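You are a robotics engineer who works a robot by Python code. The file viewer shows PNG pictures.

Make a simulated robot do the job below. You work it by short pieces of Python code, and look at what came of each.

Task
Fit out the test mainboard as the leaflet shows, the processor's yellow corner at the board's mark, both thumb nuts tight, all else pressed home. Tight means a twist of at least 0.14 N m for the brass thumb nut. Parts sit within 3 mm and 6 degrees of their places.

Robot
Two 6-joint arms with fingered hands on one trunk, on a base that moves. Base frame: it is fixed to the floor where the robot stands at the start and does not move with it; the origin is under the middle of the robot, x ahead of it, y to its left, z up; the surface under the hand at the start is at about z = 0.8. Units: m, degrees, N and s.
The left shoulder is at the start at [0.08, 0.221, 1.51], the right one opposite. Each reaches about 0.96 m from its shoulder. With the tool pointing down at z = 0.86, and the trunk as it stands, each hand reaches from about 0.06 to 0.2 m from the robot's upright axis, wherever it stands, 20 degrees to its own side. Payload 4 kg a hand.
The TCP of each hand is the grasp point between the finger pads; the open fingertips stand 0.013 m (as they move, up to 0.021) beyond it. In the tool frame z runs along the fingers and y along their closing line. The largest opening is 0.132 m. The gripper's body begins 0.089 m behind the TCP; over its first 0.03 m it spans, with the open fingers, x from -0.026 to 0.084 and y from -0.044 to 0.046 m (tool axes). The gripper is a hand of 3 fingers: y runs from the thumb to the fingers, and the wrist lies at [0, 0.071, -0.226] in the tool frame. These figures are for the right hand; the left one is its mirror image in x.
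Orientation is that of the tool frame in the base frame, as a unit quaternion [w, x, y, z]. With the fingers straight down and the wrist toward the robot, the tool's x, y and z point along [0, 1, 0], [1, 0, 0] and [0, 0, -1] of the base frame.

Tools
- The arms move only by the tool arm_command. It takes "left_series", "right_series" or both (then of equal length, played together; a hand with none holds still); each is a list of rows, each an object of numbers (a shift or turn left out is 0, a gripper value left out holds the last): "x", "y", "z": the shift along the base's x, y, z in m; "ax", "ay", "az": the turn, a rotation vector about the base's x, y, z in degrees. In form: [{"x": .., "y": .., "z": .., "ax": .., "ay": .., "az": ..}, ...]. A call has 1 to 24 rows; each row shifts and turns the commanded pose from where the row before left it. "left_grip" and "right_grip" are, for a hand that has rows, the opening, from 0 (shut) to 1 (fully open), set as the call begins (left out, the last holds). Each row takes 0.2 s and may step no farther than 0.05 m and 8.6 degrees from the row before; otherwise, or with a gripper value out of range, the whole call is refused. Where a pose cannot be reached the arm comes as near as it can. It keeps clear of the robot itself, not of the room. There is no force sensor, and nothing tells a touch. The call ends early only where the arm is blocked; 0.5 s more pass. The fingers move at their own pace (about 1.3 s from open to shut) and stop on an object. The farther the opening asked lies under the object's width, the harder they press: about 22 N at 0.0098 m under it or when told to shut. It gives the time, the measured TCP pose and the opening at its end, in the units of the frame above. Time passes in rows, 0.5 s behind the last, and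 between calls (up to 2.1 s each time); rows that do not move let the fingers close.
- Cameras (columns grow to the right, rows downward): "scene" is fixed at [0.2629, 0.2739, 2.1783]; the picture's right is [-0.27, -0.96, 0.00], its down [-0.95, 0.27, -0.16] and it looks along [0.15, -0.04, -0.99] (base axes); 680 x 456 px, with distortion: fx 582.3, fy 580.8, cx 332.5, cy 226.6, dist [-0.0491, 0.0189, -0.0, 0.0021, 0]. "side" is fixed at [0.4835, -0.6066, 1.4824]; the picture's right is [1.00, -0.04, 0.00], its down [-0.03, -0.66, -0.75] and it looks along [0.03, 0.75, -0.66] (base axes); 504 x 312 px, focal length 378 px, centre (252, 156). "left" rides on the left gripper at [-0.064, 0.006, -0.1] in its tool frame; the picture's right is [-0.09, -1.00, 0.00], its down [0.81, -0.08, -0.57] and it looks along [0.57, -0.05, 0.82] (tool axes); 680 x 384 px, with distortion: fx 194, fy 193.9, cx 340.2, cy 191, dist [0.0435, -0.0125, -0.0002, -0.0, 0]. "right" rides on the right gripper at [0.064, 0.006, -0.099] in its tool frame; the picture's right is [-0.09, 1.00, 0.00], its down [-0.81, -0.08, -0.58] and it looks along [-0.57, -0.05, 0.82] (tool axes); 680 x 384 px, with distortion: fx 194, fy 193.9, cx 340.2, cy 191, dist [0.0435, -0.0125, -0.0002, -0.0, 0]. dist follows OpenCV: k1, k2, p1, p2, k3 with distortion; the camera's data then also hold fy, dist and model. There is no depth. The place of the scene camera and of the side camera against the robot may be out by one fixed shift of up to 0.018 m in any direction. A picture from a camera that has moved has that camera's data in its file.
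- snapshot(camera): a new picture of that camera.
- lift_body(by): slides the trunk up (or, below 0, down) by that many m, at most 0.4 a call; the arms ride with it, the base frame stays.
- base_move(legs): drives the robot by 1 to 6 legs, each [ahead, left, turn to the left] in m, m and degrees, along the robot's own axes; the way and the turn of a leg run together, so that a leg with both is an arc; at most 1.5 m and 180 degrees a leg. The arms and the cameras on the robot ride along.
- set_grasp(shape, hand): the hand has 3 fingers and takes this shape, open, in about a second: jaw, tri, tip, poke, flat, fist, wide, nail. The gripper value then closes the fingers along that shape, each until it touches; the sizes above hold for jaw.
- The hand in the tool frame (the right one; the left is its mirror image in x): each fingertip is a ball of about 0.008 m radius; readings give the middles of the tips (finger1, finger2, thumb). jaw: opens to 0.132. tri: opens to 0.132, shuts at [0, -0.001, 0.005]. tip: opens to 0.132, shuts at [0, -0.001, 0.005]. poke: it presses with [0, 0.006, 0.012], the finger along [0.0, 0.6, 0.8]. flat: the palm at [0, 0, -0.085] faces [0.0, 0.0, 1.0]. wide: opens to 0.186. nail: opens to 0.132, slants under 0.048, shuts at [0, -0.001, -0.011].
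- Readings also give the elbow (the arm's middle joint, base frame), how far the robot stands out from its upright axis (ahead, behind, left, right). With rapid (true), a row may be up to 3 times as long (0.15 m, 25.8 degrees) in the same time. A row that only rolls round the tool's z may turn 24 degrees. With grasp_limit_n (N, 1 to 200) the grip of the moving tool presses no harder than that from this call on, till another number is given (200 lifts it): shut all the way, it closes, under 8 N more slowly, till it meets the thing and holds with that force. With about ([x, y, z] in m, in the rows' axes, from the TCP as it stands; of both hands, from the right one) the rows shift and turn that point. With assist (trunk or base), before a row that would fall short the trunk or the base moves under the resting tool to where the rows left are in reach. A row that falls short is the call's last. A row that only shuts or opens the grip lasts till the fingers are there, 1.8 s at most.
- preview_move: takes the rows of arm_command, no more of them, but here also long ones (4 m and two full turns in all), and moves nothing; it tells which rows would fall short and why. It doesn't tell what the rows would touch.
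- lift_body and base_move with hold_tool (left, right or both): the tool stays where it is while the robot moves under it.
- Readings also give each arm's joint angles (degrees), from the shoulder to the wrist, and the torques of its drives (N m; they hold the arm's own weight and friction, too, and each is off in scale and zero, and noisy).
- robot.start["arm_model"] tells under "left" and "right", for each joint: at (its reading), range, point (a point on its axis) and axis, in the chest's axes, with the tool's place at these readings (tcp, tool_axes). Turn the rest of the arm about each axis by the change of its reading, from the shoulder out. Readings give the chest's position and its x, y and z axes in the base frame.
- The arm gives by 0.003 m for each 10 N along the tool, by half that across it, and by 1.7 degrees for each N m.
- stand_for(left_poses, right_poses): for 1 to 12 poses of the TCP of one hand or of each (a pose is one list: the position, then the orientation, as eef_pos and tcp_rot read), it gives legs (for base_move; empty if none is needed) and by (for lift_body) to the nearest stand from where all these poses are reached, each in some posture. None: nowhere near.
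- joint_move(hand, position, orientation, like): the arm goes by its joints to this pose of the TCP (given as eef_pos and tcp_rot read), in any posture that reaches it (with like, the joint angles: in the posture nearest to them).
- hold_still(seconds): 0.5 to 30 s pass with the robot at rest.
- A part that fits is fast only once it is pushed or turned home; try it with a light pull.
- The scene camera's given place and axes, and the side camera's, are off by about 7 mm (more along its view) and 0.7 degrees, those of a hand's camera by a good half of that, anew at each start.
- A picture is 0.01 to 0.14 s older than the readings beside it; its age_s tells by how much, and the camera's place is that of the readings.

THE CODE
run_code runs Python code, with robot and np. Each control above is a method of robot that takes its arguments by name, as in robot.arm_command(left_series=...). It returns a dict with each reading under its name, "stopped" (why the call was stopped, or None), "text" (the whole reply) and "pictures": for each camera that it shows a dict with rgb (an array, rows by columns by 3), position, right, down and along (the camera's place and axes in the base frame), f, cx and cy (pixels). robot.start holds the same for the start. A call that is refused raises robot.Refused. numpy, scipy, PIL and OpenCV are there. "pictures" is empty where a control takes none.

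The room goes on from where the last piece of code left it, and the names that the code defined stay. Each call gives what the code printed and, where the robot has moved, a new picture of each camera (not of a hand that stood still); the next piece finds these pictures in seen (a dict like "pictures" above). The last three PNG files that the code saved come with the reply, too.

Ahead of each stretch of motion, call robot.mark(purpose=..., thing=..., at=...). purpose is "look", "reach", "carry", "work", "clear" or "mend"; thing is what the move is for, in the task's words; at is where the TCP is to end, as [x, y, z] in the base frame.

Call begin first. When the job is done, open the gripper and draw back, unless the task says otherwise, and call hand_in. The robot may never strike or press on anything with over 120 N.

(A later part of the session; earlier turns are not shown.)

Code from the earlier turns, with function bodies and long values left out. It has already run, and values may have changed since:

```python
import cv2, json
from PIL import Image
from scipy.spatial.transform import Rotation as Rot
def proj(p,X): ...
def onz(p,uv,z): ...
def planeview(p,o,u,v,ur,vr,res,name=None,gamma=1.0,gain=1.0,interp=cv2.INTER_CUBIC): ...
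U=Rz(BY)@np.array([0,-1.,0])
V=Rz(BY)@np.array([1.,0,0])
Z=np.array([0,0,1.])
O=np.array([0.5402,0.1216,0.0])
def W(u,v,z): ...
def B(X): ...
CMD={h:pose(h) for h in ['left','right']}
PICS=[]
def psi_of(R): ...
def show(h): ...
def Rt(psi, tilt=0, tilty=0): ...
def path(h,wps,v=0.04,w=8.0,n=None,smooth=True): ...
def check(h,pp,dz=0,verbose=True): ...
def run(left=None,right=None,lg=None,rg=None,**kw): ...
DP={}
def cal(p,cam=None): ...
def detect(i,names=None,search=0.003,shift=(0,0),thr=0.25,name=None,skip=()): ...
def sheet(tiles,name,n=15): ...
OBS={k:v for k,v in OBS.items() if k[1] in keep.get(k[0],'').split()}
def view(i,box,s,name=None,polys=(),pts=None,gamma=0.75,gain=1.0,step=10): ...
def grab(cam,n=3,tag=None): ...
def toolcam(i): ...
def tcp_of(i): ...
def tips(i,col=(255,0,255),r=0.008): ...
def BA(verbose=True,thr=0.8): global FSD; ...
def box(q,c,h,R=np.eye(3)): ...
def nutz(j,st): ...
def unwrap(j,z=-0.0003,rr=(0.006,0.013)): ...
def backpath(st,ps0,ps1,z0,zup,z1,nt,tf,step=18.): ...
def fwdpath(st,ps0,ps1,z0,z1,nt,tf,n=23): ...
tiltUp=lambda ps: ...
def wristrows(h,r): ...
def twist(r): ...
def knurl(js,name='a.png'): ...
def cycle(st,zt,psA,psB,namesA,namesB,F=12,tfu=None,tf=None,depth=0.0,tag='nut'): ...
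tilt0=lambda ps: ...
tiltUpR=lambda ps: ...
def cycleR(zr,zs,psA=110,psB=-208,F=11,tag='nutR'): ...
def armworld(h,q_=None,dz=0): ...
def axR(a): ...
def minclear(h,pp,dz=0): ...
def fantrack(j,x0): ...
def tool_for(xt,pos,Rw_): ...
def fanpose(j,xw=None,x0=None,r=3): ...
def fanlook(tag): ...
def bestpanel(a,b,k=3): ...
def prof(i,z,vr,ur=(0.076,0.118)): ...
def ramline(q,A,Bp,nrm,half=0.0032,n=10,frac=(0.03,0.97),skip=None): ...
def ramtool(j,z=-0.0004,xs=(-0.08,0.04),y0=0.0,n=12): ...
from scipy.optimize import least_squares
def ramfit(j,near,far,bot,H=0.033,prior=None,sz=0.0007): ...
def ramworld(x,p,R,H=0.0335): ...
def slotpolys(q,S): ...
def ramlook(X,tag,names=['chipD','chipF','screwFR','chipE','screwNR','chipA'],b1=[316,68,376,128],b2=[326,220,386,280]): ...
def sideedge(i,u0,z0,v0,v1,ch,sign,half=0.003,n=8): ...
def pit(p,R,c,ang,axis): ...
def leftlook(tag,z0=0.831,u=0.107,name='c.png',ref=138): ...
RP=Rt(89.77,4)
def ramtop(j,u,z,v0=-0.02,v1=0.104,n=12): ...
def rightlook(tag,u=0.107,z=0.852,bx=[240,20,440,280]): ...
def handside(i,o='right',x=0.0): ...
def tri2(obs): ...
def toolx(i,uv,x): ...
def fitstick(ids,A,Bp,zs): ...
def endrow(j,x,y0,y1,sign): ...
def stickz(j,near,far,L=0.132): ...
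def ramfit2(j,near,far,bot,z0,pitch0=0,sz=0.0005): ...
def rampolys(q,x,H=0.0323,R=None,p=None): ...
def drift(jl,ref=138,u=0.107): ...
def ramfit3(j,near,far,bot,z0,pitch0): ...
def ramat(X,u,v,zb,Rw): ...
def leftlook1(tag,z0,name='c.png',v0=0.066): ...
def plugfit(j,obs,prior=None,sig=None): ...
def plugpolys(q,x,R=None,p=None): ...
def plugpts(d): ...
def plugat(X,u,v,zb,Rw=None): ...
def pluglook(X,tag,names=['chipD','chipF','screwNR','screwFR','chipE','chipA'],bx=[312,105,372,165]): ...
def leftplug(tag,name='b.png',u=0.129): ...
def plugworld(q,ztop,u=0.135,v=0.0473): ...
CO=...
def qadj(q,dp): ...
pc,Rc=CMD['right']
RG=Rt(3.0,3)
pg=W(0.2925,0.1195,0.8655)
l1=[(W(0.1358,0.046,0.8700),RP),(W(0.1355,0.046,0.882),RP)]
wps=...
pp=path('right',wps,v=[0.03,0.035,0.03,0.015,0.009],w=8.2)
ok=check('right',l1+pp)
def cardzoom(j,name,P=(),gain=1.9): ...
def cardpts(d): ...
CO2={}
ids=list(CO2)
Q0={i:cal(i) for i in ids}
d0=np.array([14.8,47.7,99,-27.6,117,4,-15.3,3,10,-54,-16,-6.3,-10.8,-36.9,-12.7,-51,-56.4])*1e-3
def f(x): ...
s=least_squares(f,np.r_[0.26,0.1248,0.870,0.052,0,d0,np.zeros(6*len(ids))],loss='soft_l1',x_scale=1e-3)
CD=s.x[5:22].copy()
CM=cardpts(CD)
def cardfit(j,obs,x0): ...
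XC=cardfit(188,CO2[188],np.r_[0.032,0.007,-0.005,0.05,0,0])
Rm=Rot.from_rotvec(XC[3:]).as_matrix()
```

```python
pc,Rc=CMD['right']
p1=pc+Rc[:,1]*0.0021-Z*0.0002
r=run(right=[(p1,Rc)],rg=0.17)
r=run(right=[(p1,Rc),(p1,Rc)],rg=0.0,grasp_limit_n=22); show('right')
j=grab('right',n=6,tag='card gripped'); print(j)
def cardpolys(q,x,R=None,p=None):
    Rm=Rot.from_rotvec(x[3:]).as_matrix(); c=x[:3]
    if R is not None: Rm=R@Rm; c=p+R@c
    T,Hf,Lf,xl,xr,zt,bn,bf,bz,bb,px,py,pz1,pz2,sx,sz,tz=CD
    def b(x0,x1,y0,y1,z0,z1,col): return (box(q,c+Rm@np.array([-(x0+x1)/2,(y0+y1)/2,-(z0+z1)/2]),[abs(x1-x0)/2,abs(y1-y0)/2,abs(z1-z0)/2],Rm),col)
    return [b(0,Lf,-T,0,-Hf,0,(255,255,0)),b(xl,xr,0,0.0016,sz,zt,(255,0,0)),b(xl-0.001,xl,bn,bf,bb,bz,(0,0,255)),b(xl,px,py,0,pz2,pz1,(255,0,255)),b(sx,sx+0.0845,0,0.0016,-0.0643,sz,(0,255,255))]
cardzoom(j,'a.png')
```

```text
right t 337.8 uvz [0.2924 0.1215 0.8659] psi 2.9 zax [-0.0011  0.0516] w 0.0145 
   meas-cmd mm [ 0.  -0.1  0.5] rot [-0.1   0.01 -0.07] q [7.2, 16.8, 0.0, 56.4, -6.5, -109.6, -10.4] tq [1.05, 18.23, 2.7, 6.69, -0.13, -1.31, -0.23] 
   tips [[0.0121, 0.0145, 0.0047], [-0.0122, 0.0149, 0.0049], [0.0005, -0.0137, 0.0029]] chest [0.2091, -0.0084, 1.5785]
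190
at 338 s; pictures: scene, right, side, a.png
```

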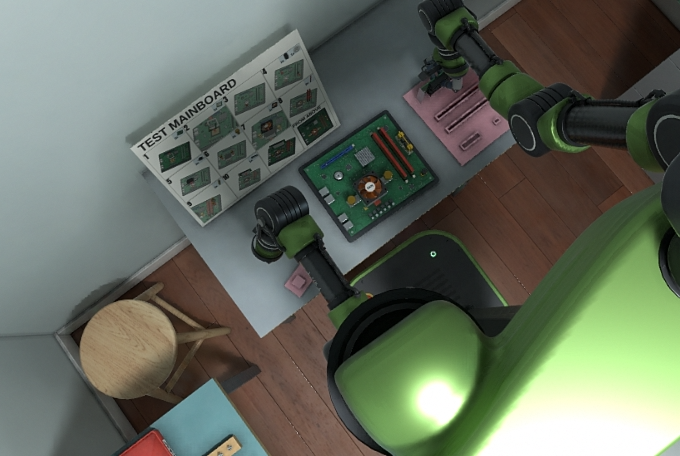

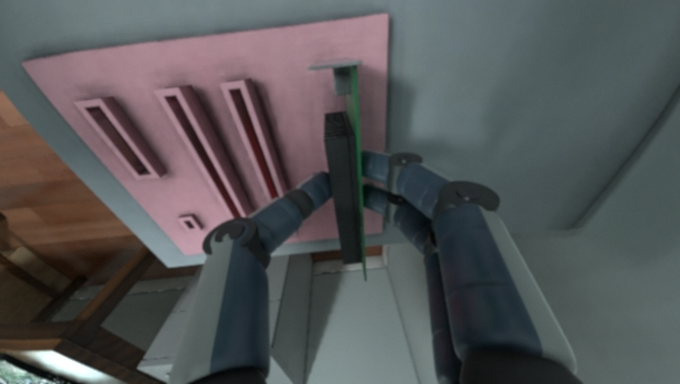

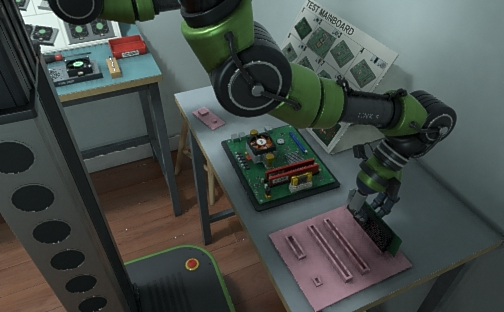

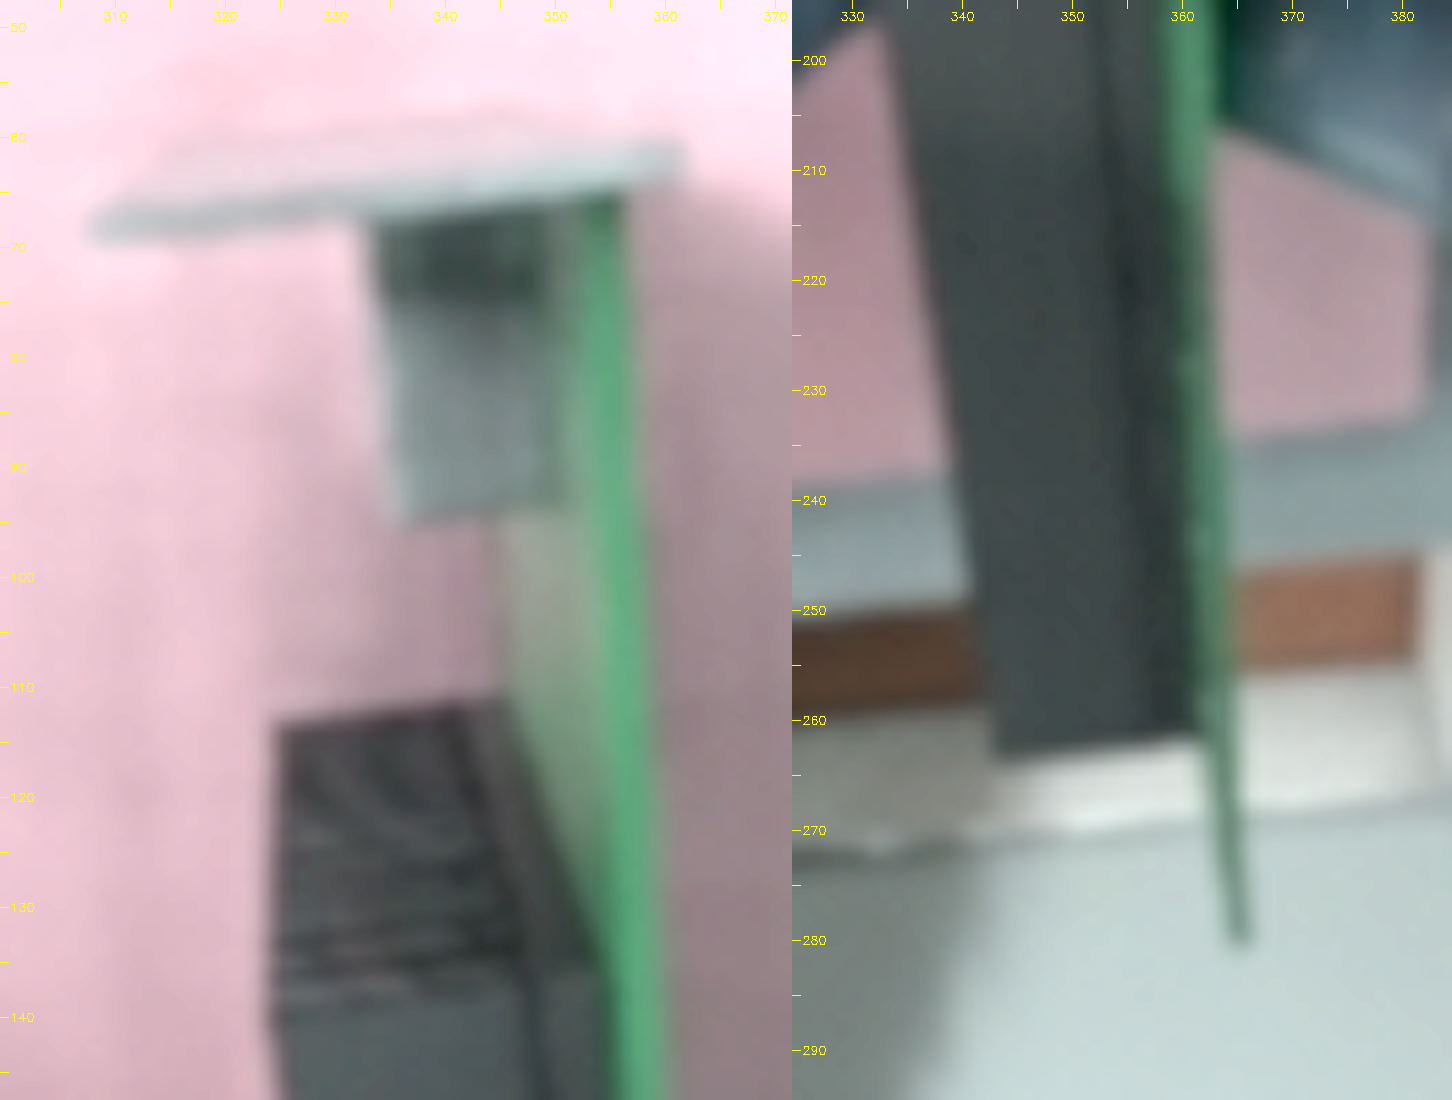

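```python
p1,Rc=CMD['right']
robot.mark(purpose='carry',thing='graphics card',at=list(W(-0.0128,0.1097,0.885)))
pp=path('right',[(p1+Z*0.011,Rc),(p1+Z*0.020,Rc)],v=[0.0055,0.009])
if check('right',pp):
    r=run(right=pp); show('right')
    j=grab('right',n=8,tag='card lifted'); print(j); cardzoom(j,'a.png')
```

```text
right n 4 ok min [   7.   15.   57.   -7. -114.  -11.] max [   7.   17.   62.   -7. -110.  -10.] end [   7.   15.   62.   -7. -114.  -11.] e 0.0000
right t 338.9 uvz [0.2921 0.1207 0.8856] psi 2.9 zax [-0.0011  0.0516] w 0.0144 
   meas-cmd mm [-0.3 -0.9  0.2] rot [-0.1   0.01 -0.07] q [7.1, 15.2, 0.0, 62.3, -6.7, -113.9, -10.9] tq [1.58, 18.28, 1.99, 7.43, -0.07, -1.05, -0.16] 
   tips [[0.0121, 0.0145, 0.0047], [-0.0122, 0.0149, 0.0049], [0.0005, -0.0137, 0.0029]] chest [0.2088, -0.0085, 1.5785]
191
at 339 s; pictures: scene, right, side, a.png
```

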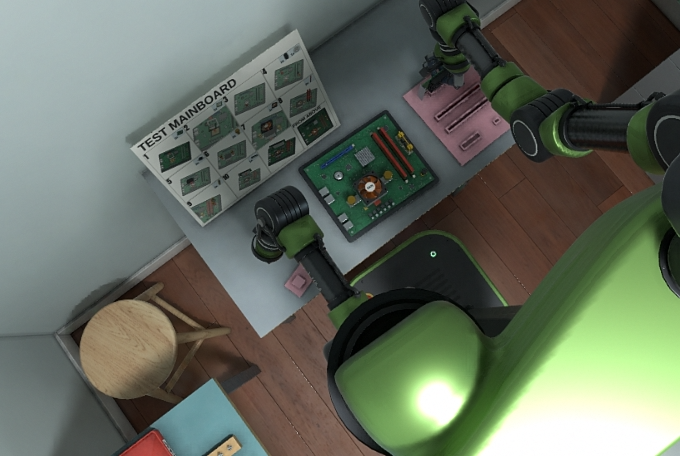

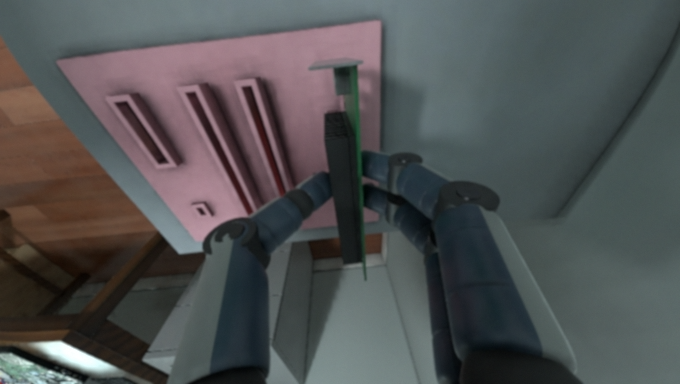

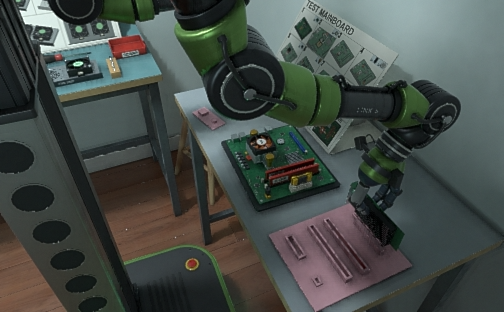

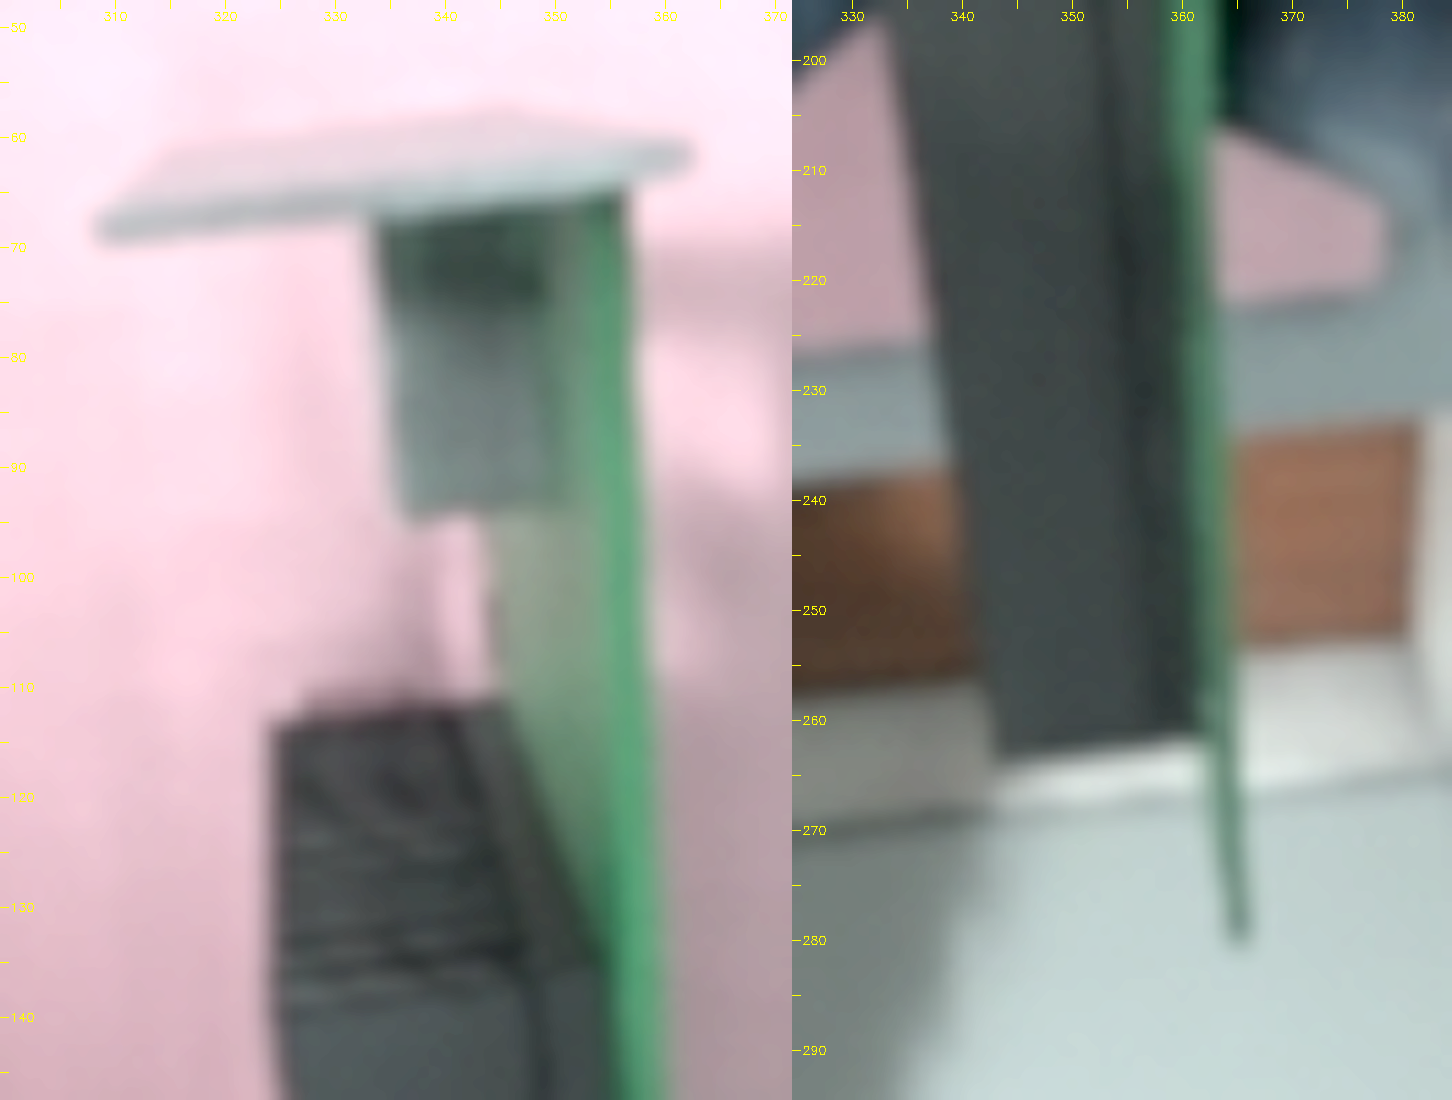

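```python
OC={'ftnl':(324,139),'ftbl':(354.6,135.5),'fbnl':(324,113.3),'fbbl':(345.5,111),'ftnr':(342.8,263.8),'ftbr':(362.2,261.8),'ptl':(354.6,65),'ptr':(365.2,280.5),'btn':(308.2,68.3),'btf':(362.5,61.5),'ptrn':(335.8,95.3)}
XC=cardfit(191,OC,XC)
HC=0.0643; LC=0.0845
CONN=np.array([-(CD[14]+LC/2),0.0008,HC])   # middle of the connector's lower edge in the card's frame
RC=Rt(-0.2,0)
def cardat(X,u,v,zb,Rw=None):
    Rw=RC if Rw is None else Rw
    return tool_for(X,W(u,v,zb)-Rw@CONN,Rw)
BLUE=np.array([-0.01515,0.1163,0.8245])
pf,Rf=cardat(XC,BLUE[0],BLUE[1],0.8345); print(B(pf)*1e3,psi_of(Rf),Rf[:,2]@V)
wps=[(W(0.280,0.122,0.896),Rt(2.8,5.5)),(W(0.230,0.125,0.904),Rt(2,6)),(W(0.050,0.124,0.904),Rt(0.3,4)),(W(-0.003,0.117,0.902),Rt(0,3)),(pf+Z*0.005,Rf),(pf,Rf)]
pp=path('right',wps,v=[0.012,0.025,0.036,0.025,0.012,0.006],w=8.2)
ok=check('right',pp)
for p,R in pp:
    Rm=R@Rot.from_rotvec(XC[3:]).as_matrix(); c=p+R@XC[:3]
    print(np.round(B(c+Rm@CONN)*1e3),'bracket near bot',np.round(B(c+Rm@CM['bbn'])*1e3),'pcb right bot',np.round(B(c+Rm@np.array([-CD[4],0,-CD[15]]))*1e3))
```

```text
card in tool mm [32.1   7.47 -5.64] deg [3.85 0.2  0.07] res [ 0.1  0.1  0.2 -0.1  0.   0.4  0.1  0.1  0.2  0.1 -0.1 -0.1  0.1 -1.2 -0.3 -0.1 -0.1  0.4 -0.   0.5 -0.2  0. ]
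[-12.3218 108.4541 892.7831] -0.12598644168795659 0.0670612530745138
right n 14 BAD min [ -29.   12.   51.   -6. -117.  -10.] max [   7.   24.   70.   17. -107.   30.] end [ -29.   24.   51.   17. -107.   29.] e 0.0000
[285. 129. 831.] bracket near bot [228. 110. 842.] pcb right bot [371. 133. 845.]
[275. 131. 838.] bracket near bot [218. 112. 849.] pcb right bot [361. 134. 852.]
[251. 133. 842.] bracket near bot [194. 114. 853.] pcb right bot [338. 135. 856.]
[227. 135. 846.] bracket near bot [170. 116. 856.] pcb right bot [314. 137. 860.]
[193. 134. 846.] bracket near bot [136. 116. 857.] pcb right bot [280. 136. 860.]
[159. 134. 846.] bracket near bot [101. 116. 857.] pcb right bot [246. 135. 860.]
[124. 133. 846.] bracket near bot [ 67. 115. 857.] pcb right bot [211. 134. 860.]
[ 90. 133. 846.] bracket near bot [ 32. 115. 857.] pcb right bot [177. 133. 860.]
[ 55. 132. 846.] bracket near bot [ -2. 115. 857.] pcb right bot [142. 132. 860.]
[ 29. 129. 845.] bracket near bot [-29. 112. 856.] pcb right bot [116. 129. 859.]
[  5. 126. 844.] bracket near bot [-53. 109. 855.] pcb right bot [ 92. 125. 858.]
[-10. 120. 842.] bracket near bot [-68. 104. 853.] pcb right bot [ 77. 120. 856.]
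[-15. 116. 837.] bracket near bot [-73. 100. 848.] pcb right bot [ 72. 115. 851.]
[-15. 116. 834.] bracket near bot [-73. 100. 845.] pcb right bot [ 72. 115. 849.]
at 339 s; pictures: none, as the robot has not moved
```

```python
wps=[(W(0.282,0.122,0.894),Rt(2.8,6.5)),(W(0.230,0.124,0.903),Rt(2,8)),(W(0.050,0.124,0.903),Rt(0.3,4.5)),(W(-0.003,0.116,0.902),Rt(0,4)),(pf+Z*0.005,Rf),(pf,Rf)]
pp=path('right',wps,v=[0.012,0.025,0.036,0.025,0.012,0.006],w=8.2)
ok=check('right',pp)
def cardworld(X,p,R):
    Rm=R@Rot.from_rotvec(X[3:]).as_matrix(); c=p+R@X[:3]
    print('conn left',np.round(B(c+Rm@(CONN+[LC/2,0,0]))*1e3,2),'right',np.round(B(c+Rm@(CONN-[LC/2,0,0]))*1e3,2),'lean deg %.2f'%np.degrees(-Rm[:,2]@V))
def cardlook(X,tag,names=['chipA','chipB','chipC','screwFL','screwFR','chipE','screwNL']):
    j=grab('right',n=6,tag=tag); T=detect(j,names,search=0.002,thr=0.3); sheet(T,'c.png')
    BA(False); pt,Rt_=tcp_of(j); print(j,'tcp',B(pt)*1e3,psi_of(Rt_),'cmd',B(CMD['right'][0])*1e3); cardworld(X,pt,Rt_)
    q=cal(j); P=cardpolys(toolcam(j),X)+[(box(q,W(*BLUE),[0.04285,0.001,0],RC),(0,255,0)),(box(q,W(*BLUE),[0.0455,0.0037,0],RC),(0,255,0))]
    a=view(j,np.array([318,72,366,135]),17,None,step=5,gain=1.7,polys=P); b=view(j,np.array([318,72,366,135]),17,None,step=5,gain=1.7)
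    Image.fromarray(np.hstack([a,b])).save('a.png')
    return j,pt,Rt_
if ok:
    r=run(right=pp); show('right')
    j,pt,Rt_=cardlook(XC,'card hover')
    jl=grab('left',n=8,tag='card hover'); DP[jl]=DP[138].copy(); view(jl,np.array([20,40,280,220]),6,'b.png',step=20,gain=1.5)
```

```text
right n 14 ok min [ -29.   11.   51.   -6. -115.  -10.] max [   7.   24.   72.   17. -107.   30.] end [ -29.   24.   51.   17. -107.   29.] e 0.0000
right t 342.7 uvz [-0.013   0.1083  0.8952] psi -0.0 zax [0.0015 0.0671] w 0.0149 
   meas-cmd mm [-0.7 -0.2  2.4] rot [0.11 0.03 0.11] q [-29.2, 23.2, 0.0, 52.0, 17.2, -106.9, 29.6] tq [2.33, 21.32, 2.21, 7.81, 0.26, -1.0, -0.19] 
   tips [[0.0121, 0.0145, 0.0047], [-0.0122, 0.0149, 0.0049], [0.0005, -0.0137, 0.0029]] chest [0.2077, -0.0061, 1.5775]
192 right chipA(1.6,0.0|0.27) chipB(0.1,-0.2|0.11) chipC(0.3,-0.1|0.09) screwFL(0.1,0.3|0.01) screwFR(0.3,0.1|0.01) chipE!(7.2,-12.8|0.40) screwNL!(-1.9,-3.1|0.18)
192 tcp [-13.4692 108.1089 894.2726] -0.026519323730042288 cmd [-12.3218 108.4541 892.7831]
conn left [-58.55 115.99 835.98] right [ 25.95 115.84 835.99] lean deg 0.04
at 343 s; pictures: scene, right, side, c.png, a.png, b.png
```

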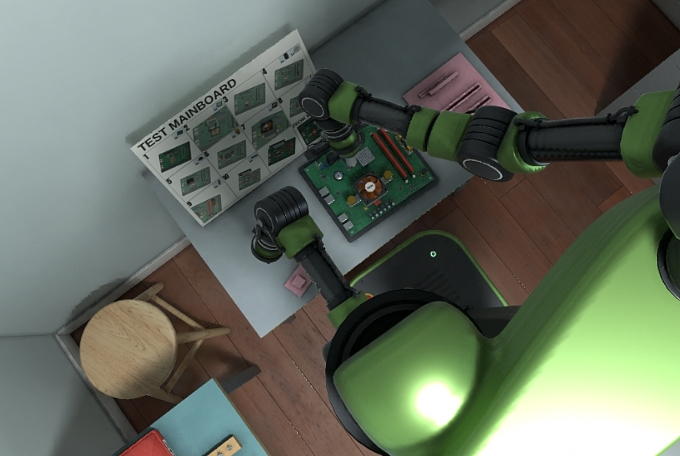

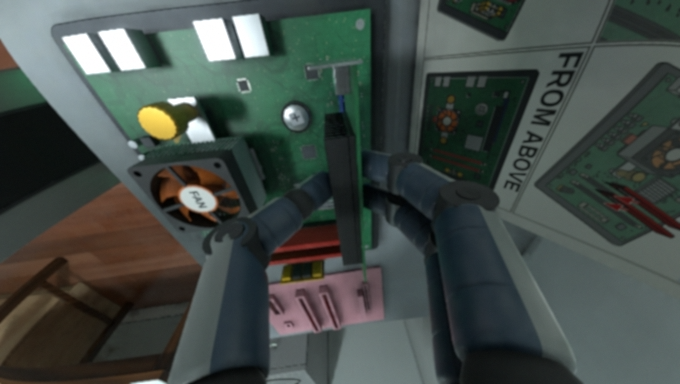

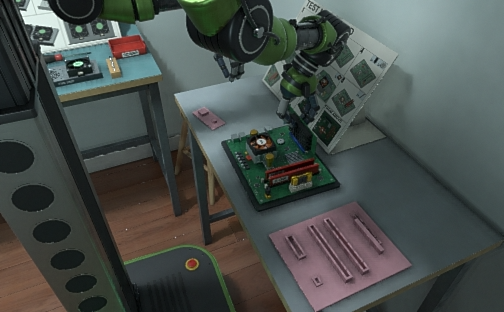

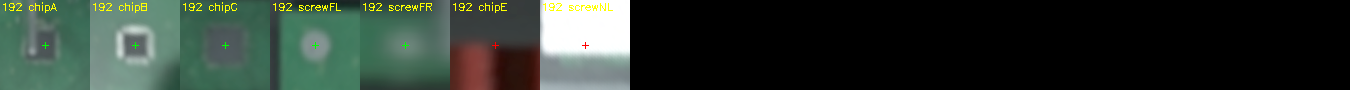

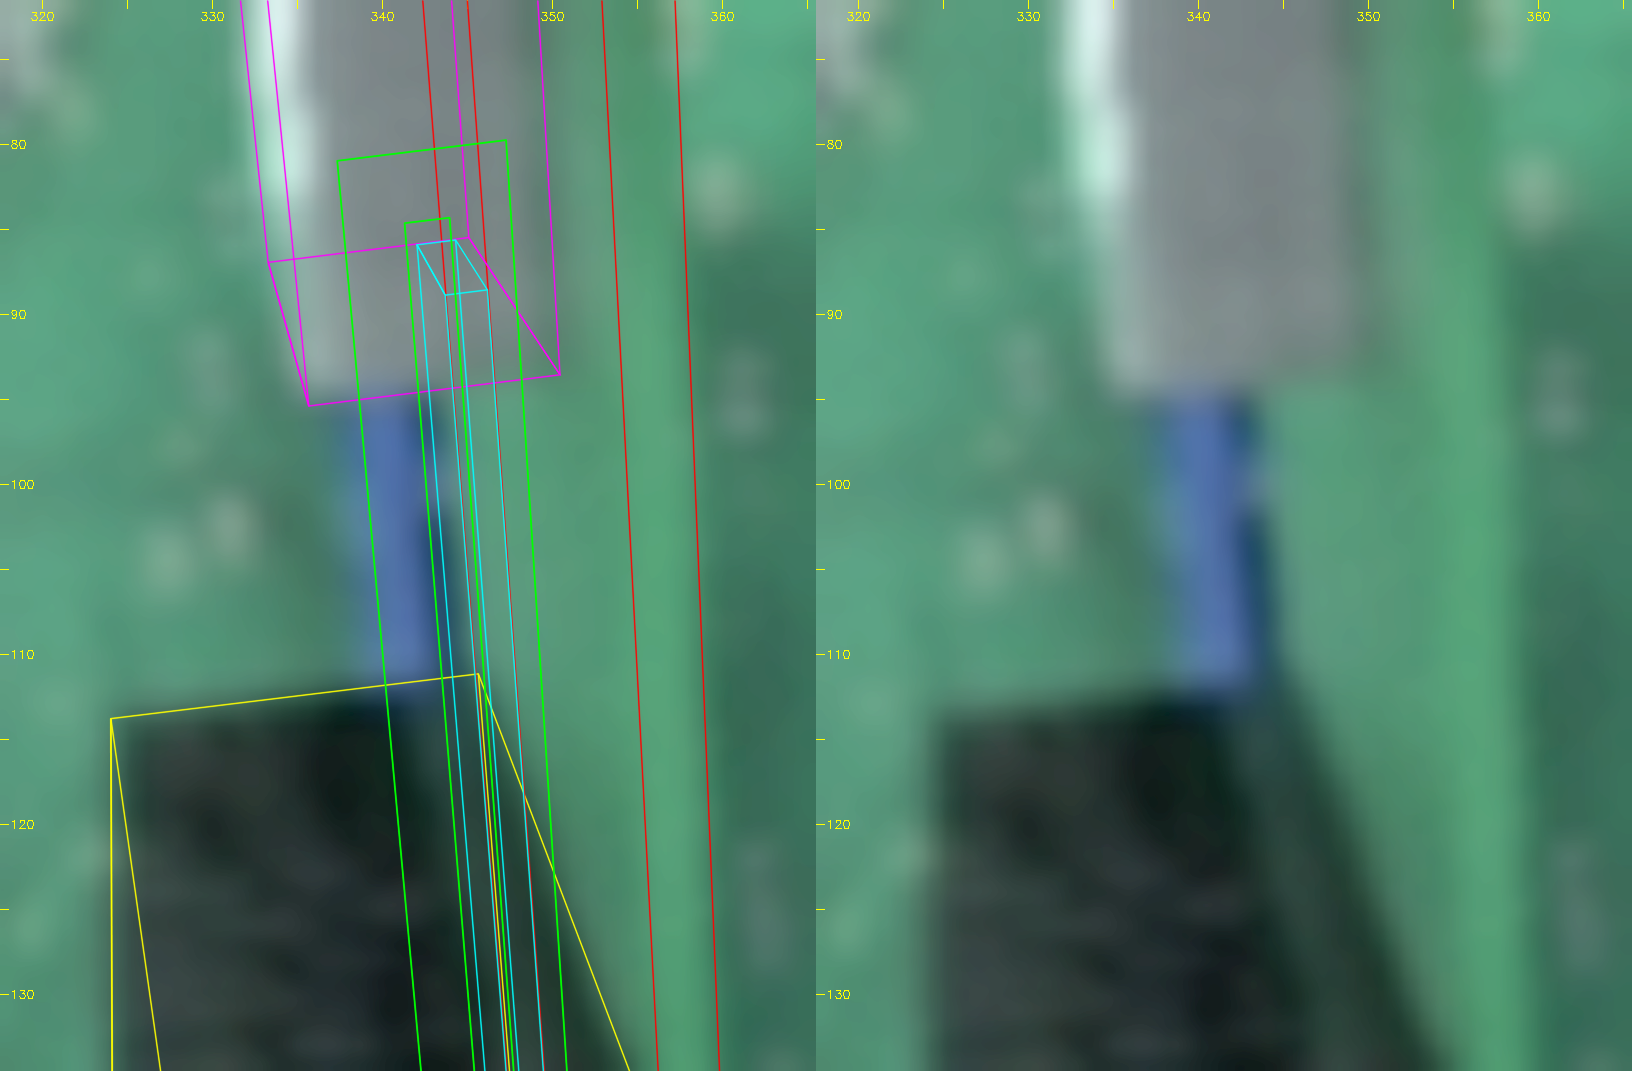

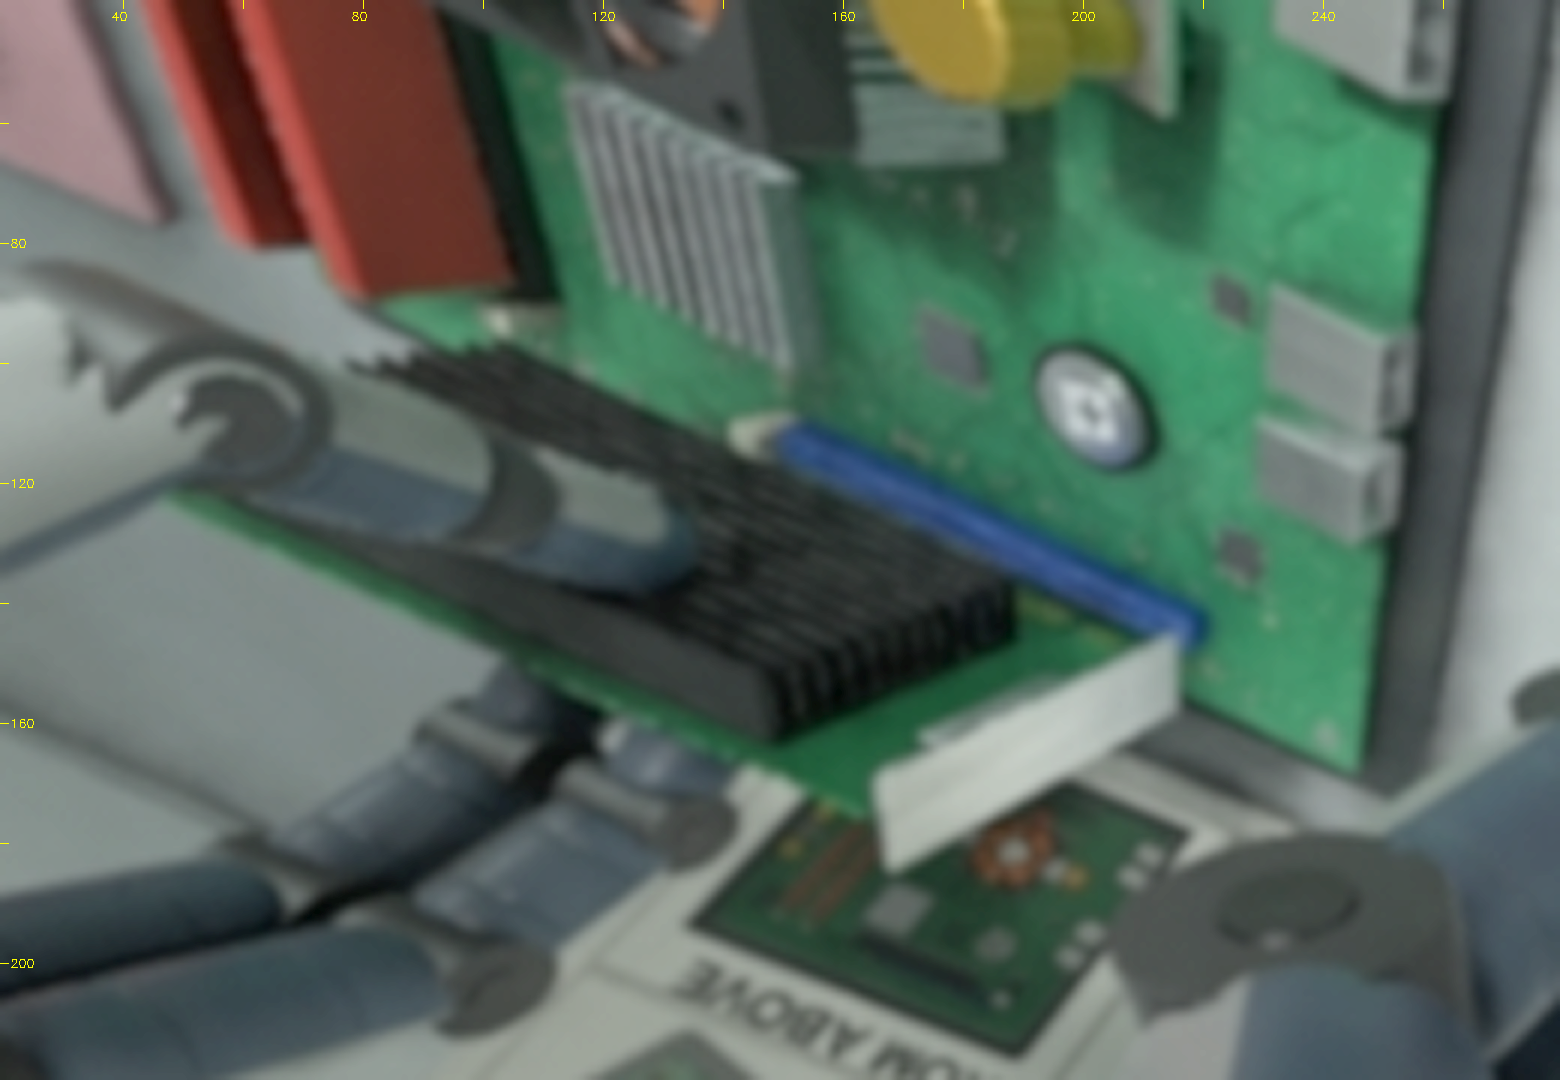

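```python
OBS.pop((192,'chipA'),None)
T=detect(193,['chipA','chipB','chipC','screwFL'],search=0.003,thr=0.3); sheet(T,'c.png'); BA(False)
pt,Rt_=tcp_of(192); print(B(pt)*1e3); cardworld(XC,pt,Rt_)
def frontview(i,v0,ur,zr,res,P=(),gain=1.8):
    im=planeview(cal(i),O+V*v0,U,Z,ur,zr,res,None,0.7,gain).copy()
    for u in np.arange(np.ceil(ur[0]*200),ur[1]*200)*0.005:
        X=int((u-ur[0])/res); cv2.line(im,(X,0),(X,8),(255,255,0),1); cv2.putText(im,'%d'%round(u*1e3),(X-10,20),0,0.35,(255,255,0),1)
    for z in np.arange(np.ceil(zr[0]*200),zr[1]*200)*0.005:
        Y=int((zr[1]-z)/res); cv2.line(im,(0,Y),(8,Y),(255,255,0),1); cv2.putText(im,'%d'%round(z*1e3),(10,Y+3),0,0.35,(255,255,0),1)
    return im
a=frontview(193,0.1152,(-0.08,0.0),(0.815,0.87),0.0001)
q=cal(193); Rm=Rt_@Rot.from_rotvec(XC[3:]).as_matrix(); c=pt+Rt_@XC[:3]
P=cardpolys(q,XC,Rt_,pt)+[(box(q,W(*BLUE),[0.04285,0.001,0],RC),(0,255,0)),(box(q,W(*BLUE),[0.0455,0.0037,0],RC),(0,255,0))]
b=view(193,np.array([175,122,230,167]),18,None,step=5,gain=1.8,polys=P); b2=view(193,np.array([175,122,230,167]),18,None,step=5,gain=1.8)
Image.fromarray(a).save('a.png'); Image.fromarray(np.hstack([b,b2])).save('b.png')
q=cal(192)
for z in (0.8245,0.8225): print('key',np.round(B(onz(q,np.array([343.2,99.6]),z))*1e3,2))
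for uv in [(341.6,96),(342.5,104),(343.1,110)]: print('groove near edge',np.round(B(onz(q,np.array(uv),0.8245))*1e3,2))
for uv in [(343.7,96),(344.4,104),(344.9,110)]: print('connector near edge',np.round(B(onz(q,np.array(uv),0.836))*1e3,2))
```

```text
193 left chipA(-0.2,-0.3|0.20) chipB(-0.8,0.4|0.08) chipC(-0.8,0.7|0.25) screwFL(-0.2,-0.3|0.04)
[-13.3296 108.118  894.2418]
conn left [-58.42 116.01 835.95] right [ 26.08 115.84 835.96] lean deg 0.03
key [-47.61 115.97 824.5 ]
key [-47.25 116.1  822.5 ]
groove near edge [-50.26 114.97 824.5 ]
groove near edge [-44.54 115.14 824.5 ]
groove near edge [-40.08 115.2  824.5 ]
connector near edge [-51.99 115.81 836.  ]
connector near edge [-46.68 115.85 836.  ]
connector near edge [-42.53 115.86 836.  ]
at 343 s; pictures: c.png, a.png, b.png
```

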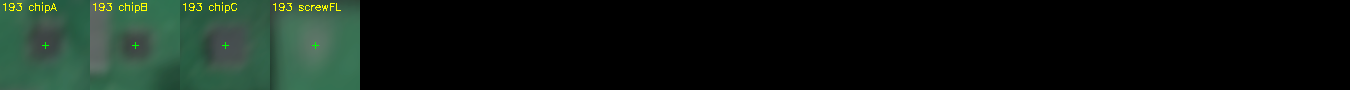

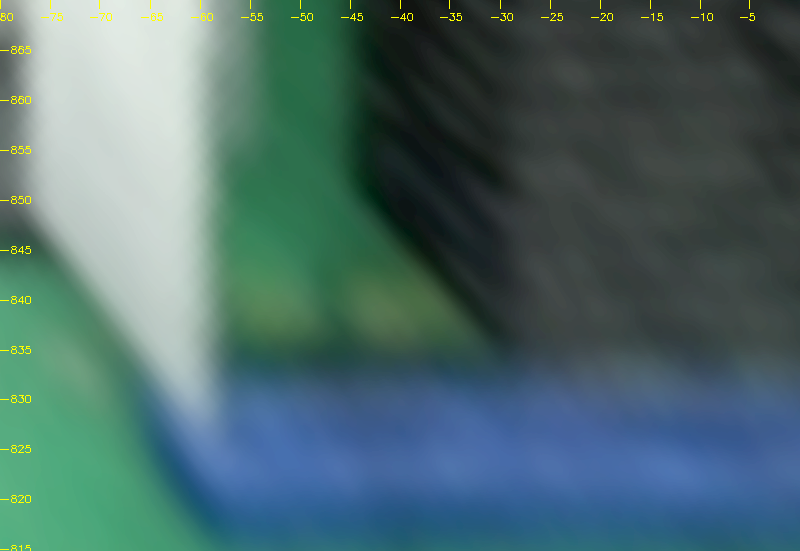

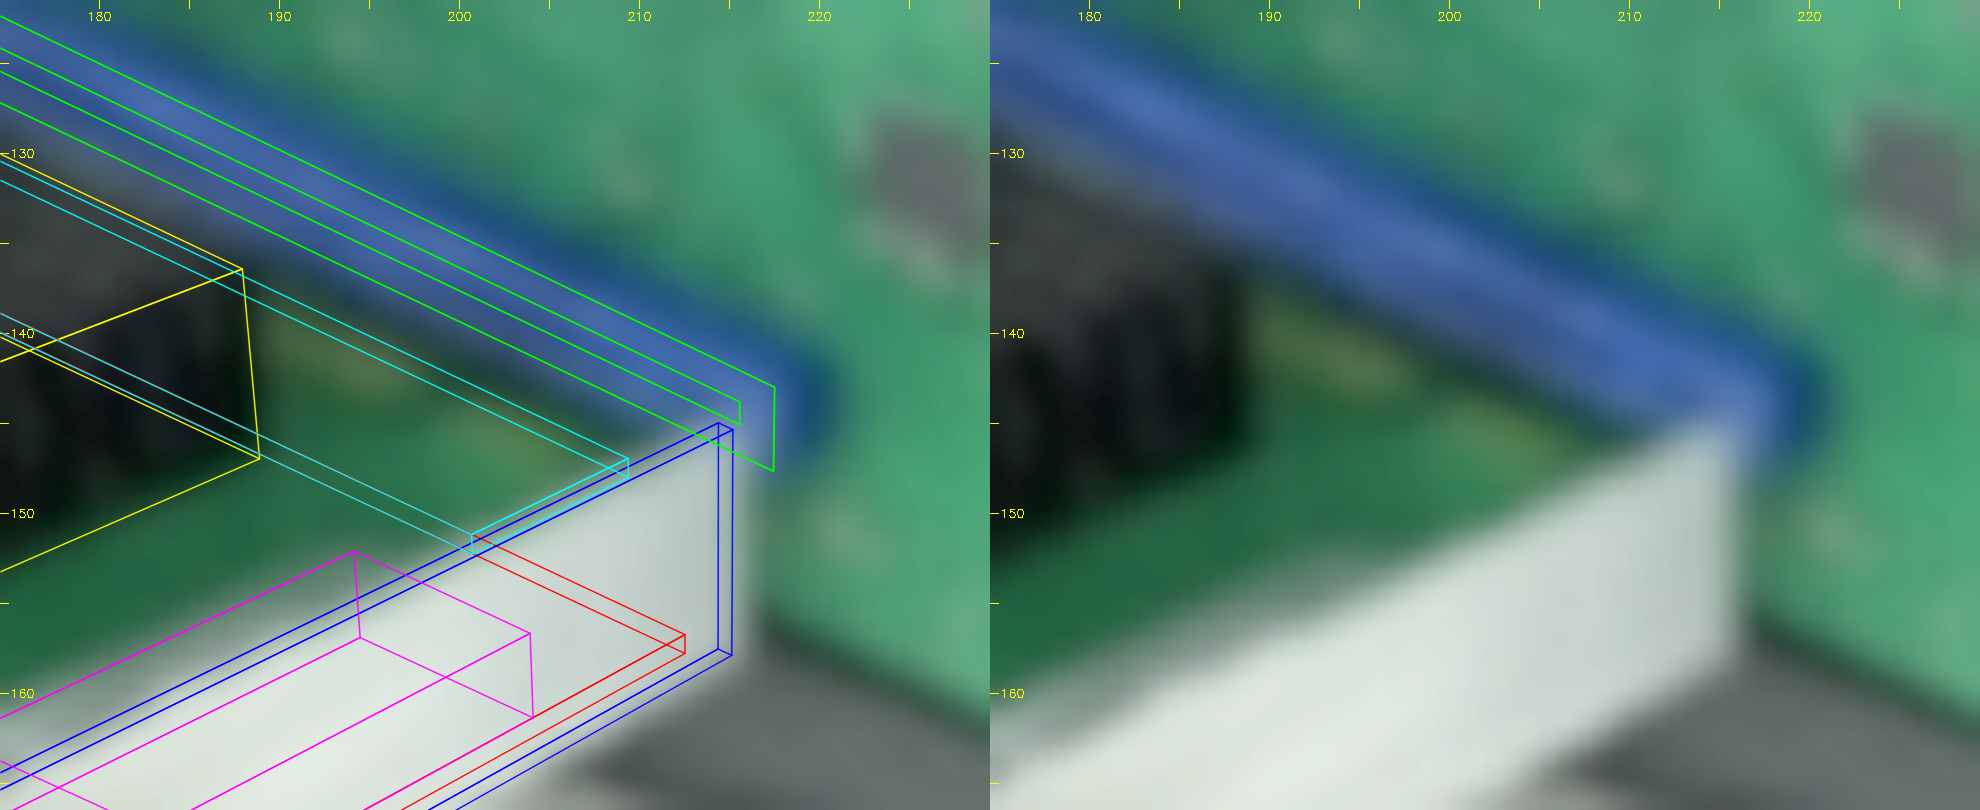

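```python
CMD['right']=(pt,Rt_)
pf,Rf=cardat(XC,-0.0153,0.11575,0.8265); print(B(pf)*1e3)
pp=path('right',[(pf+Z*0.004,Rf),(pf,Rf)],v=[0.003,0.003],smooth=False)
r=run(right=pp); show('right')
j,pt,Rt_=cardlook(XC,'card low',names=['chipB','chipC','screwFL','screwFR'])
def leftcard(tag,pt,Rt_):
    jl=grab('left',n=8,tag=tag); DP[jl]=DP[193].copy()
    for k in ['position','right','down','along']: PICS[jl][k]=np.array(PICS[193][k]).copy()
    q=cal(jl)
    P=cardpolys(q,XC,Rt_,pt)+[(box(q,W(*BLUE),[0.04285,0.001,0],RC),(0,255,0)),(box(q,W(*BLUE),[0.0455,0.0037,0],RC),(0,255,0))]
    b=view(jl,np.array([140,100,230,170]),11,None,step=5,gain=1.8,polys=P); b2=view(jl,np.array([140,100,230,170]),11,None,step=5,gain=1.8)
    Image.fromarray(np.hstack([b,b2])).save('b.png'); print(jl); return jl
jl=leftcard('card low',pt,Rt_)
```

```text
[-12.4718 107.9041 884.7831]
right t 343.9 uvz [-0.0118  0.1081  0.8824] psi -0.0 zax [0.0043 0.0667] w 0.0149 
   meas-cmd mm [ 0.7  0.2 -2.4] rot [-0.05  0.01  0.1 ] q [-28.9, 24.1, 0.0, 48.6, 16.9, -104.7, 28.6] tq [1.27, 23.05, 2.08, 6.49, 0.27, -0.72, -0.25] 
   tips [[0.0121, 0.0145, 0.0047], [-0.0122, 0.0149, 0.0049], [0.0005, -0.0137, 0.0029]] chest [0.2077, -0.0061, 1.5775]
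194 right chipB(-0.8,0.5|0.12) chipC(-1.1,0.2|0.16) screwFL(-0.6,-0.0|0.01) screwFR(-2.1,-0.5|0.01)
194 tcp [-11.4203 108.4036 883.3014] 0.04100688029114963 cmd [-12.4718 107.9041 884.7831]
conn left [-56.37 116.25 824.9 ] right [ 28.13 116.18 825.12] lean deg 0.03
195
at 344 s; pictures: scene, right, side, c.png, a.png, b.png
```

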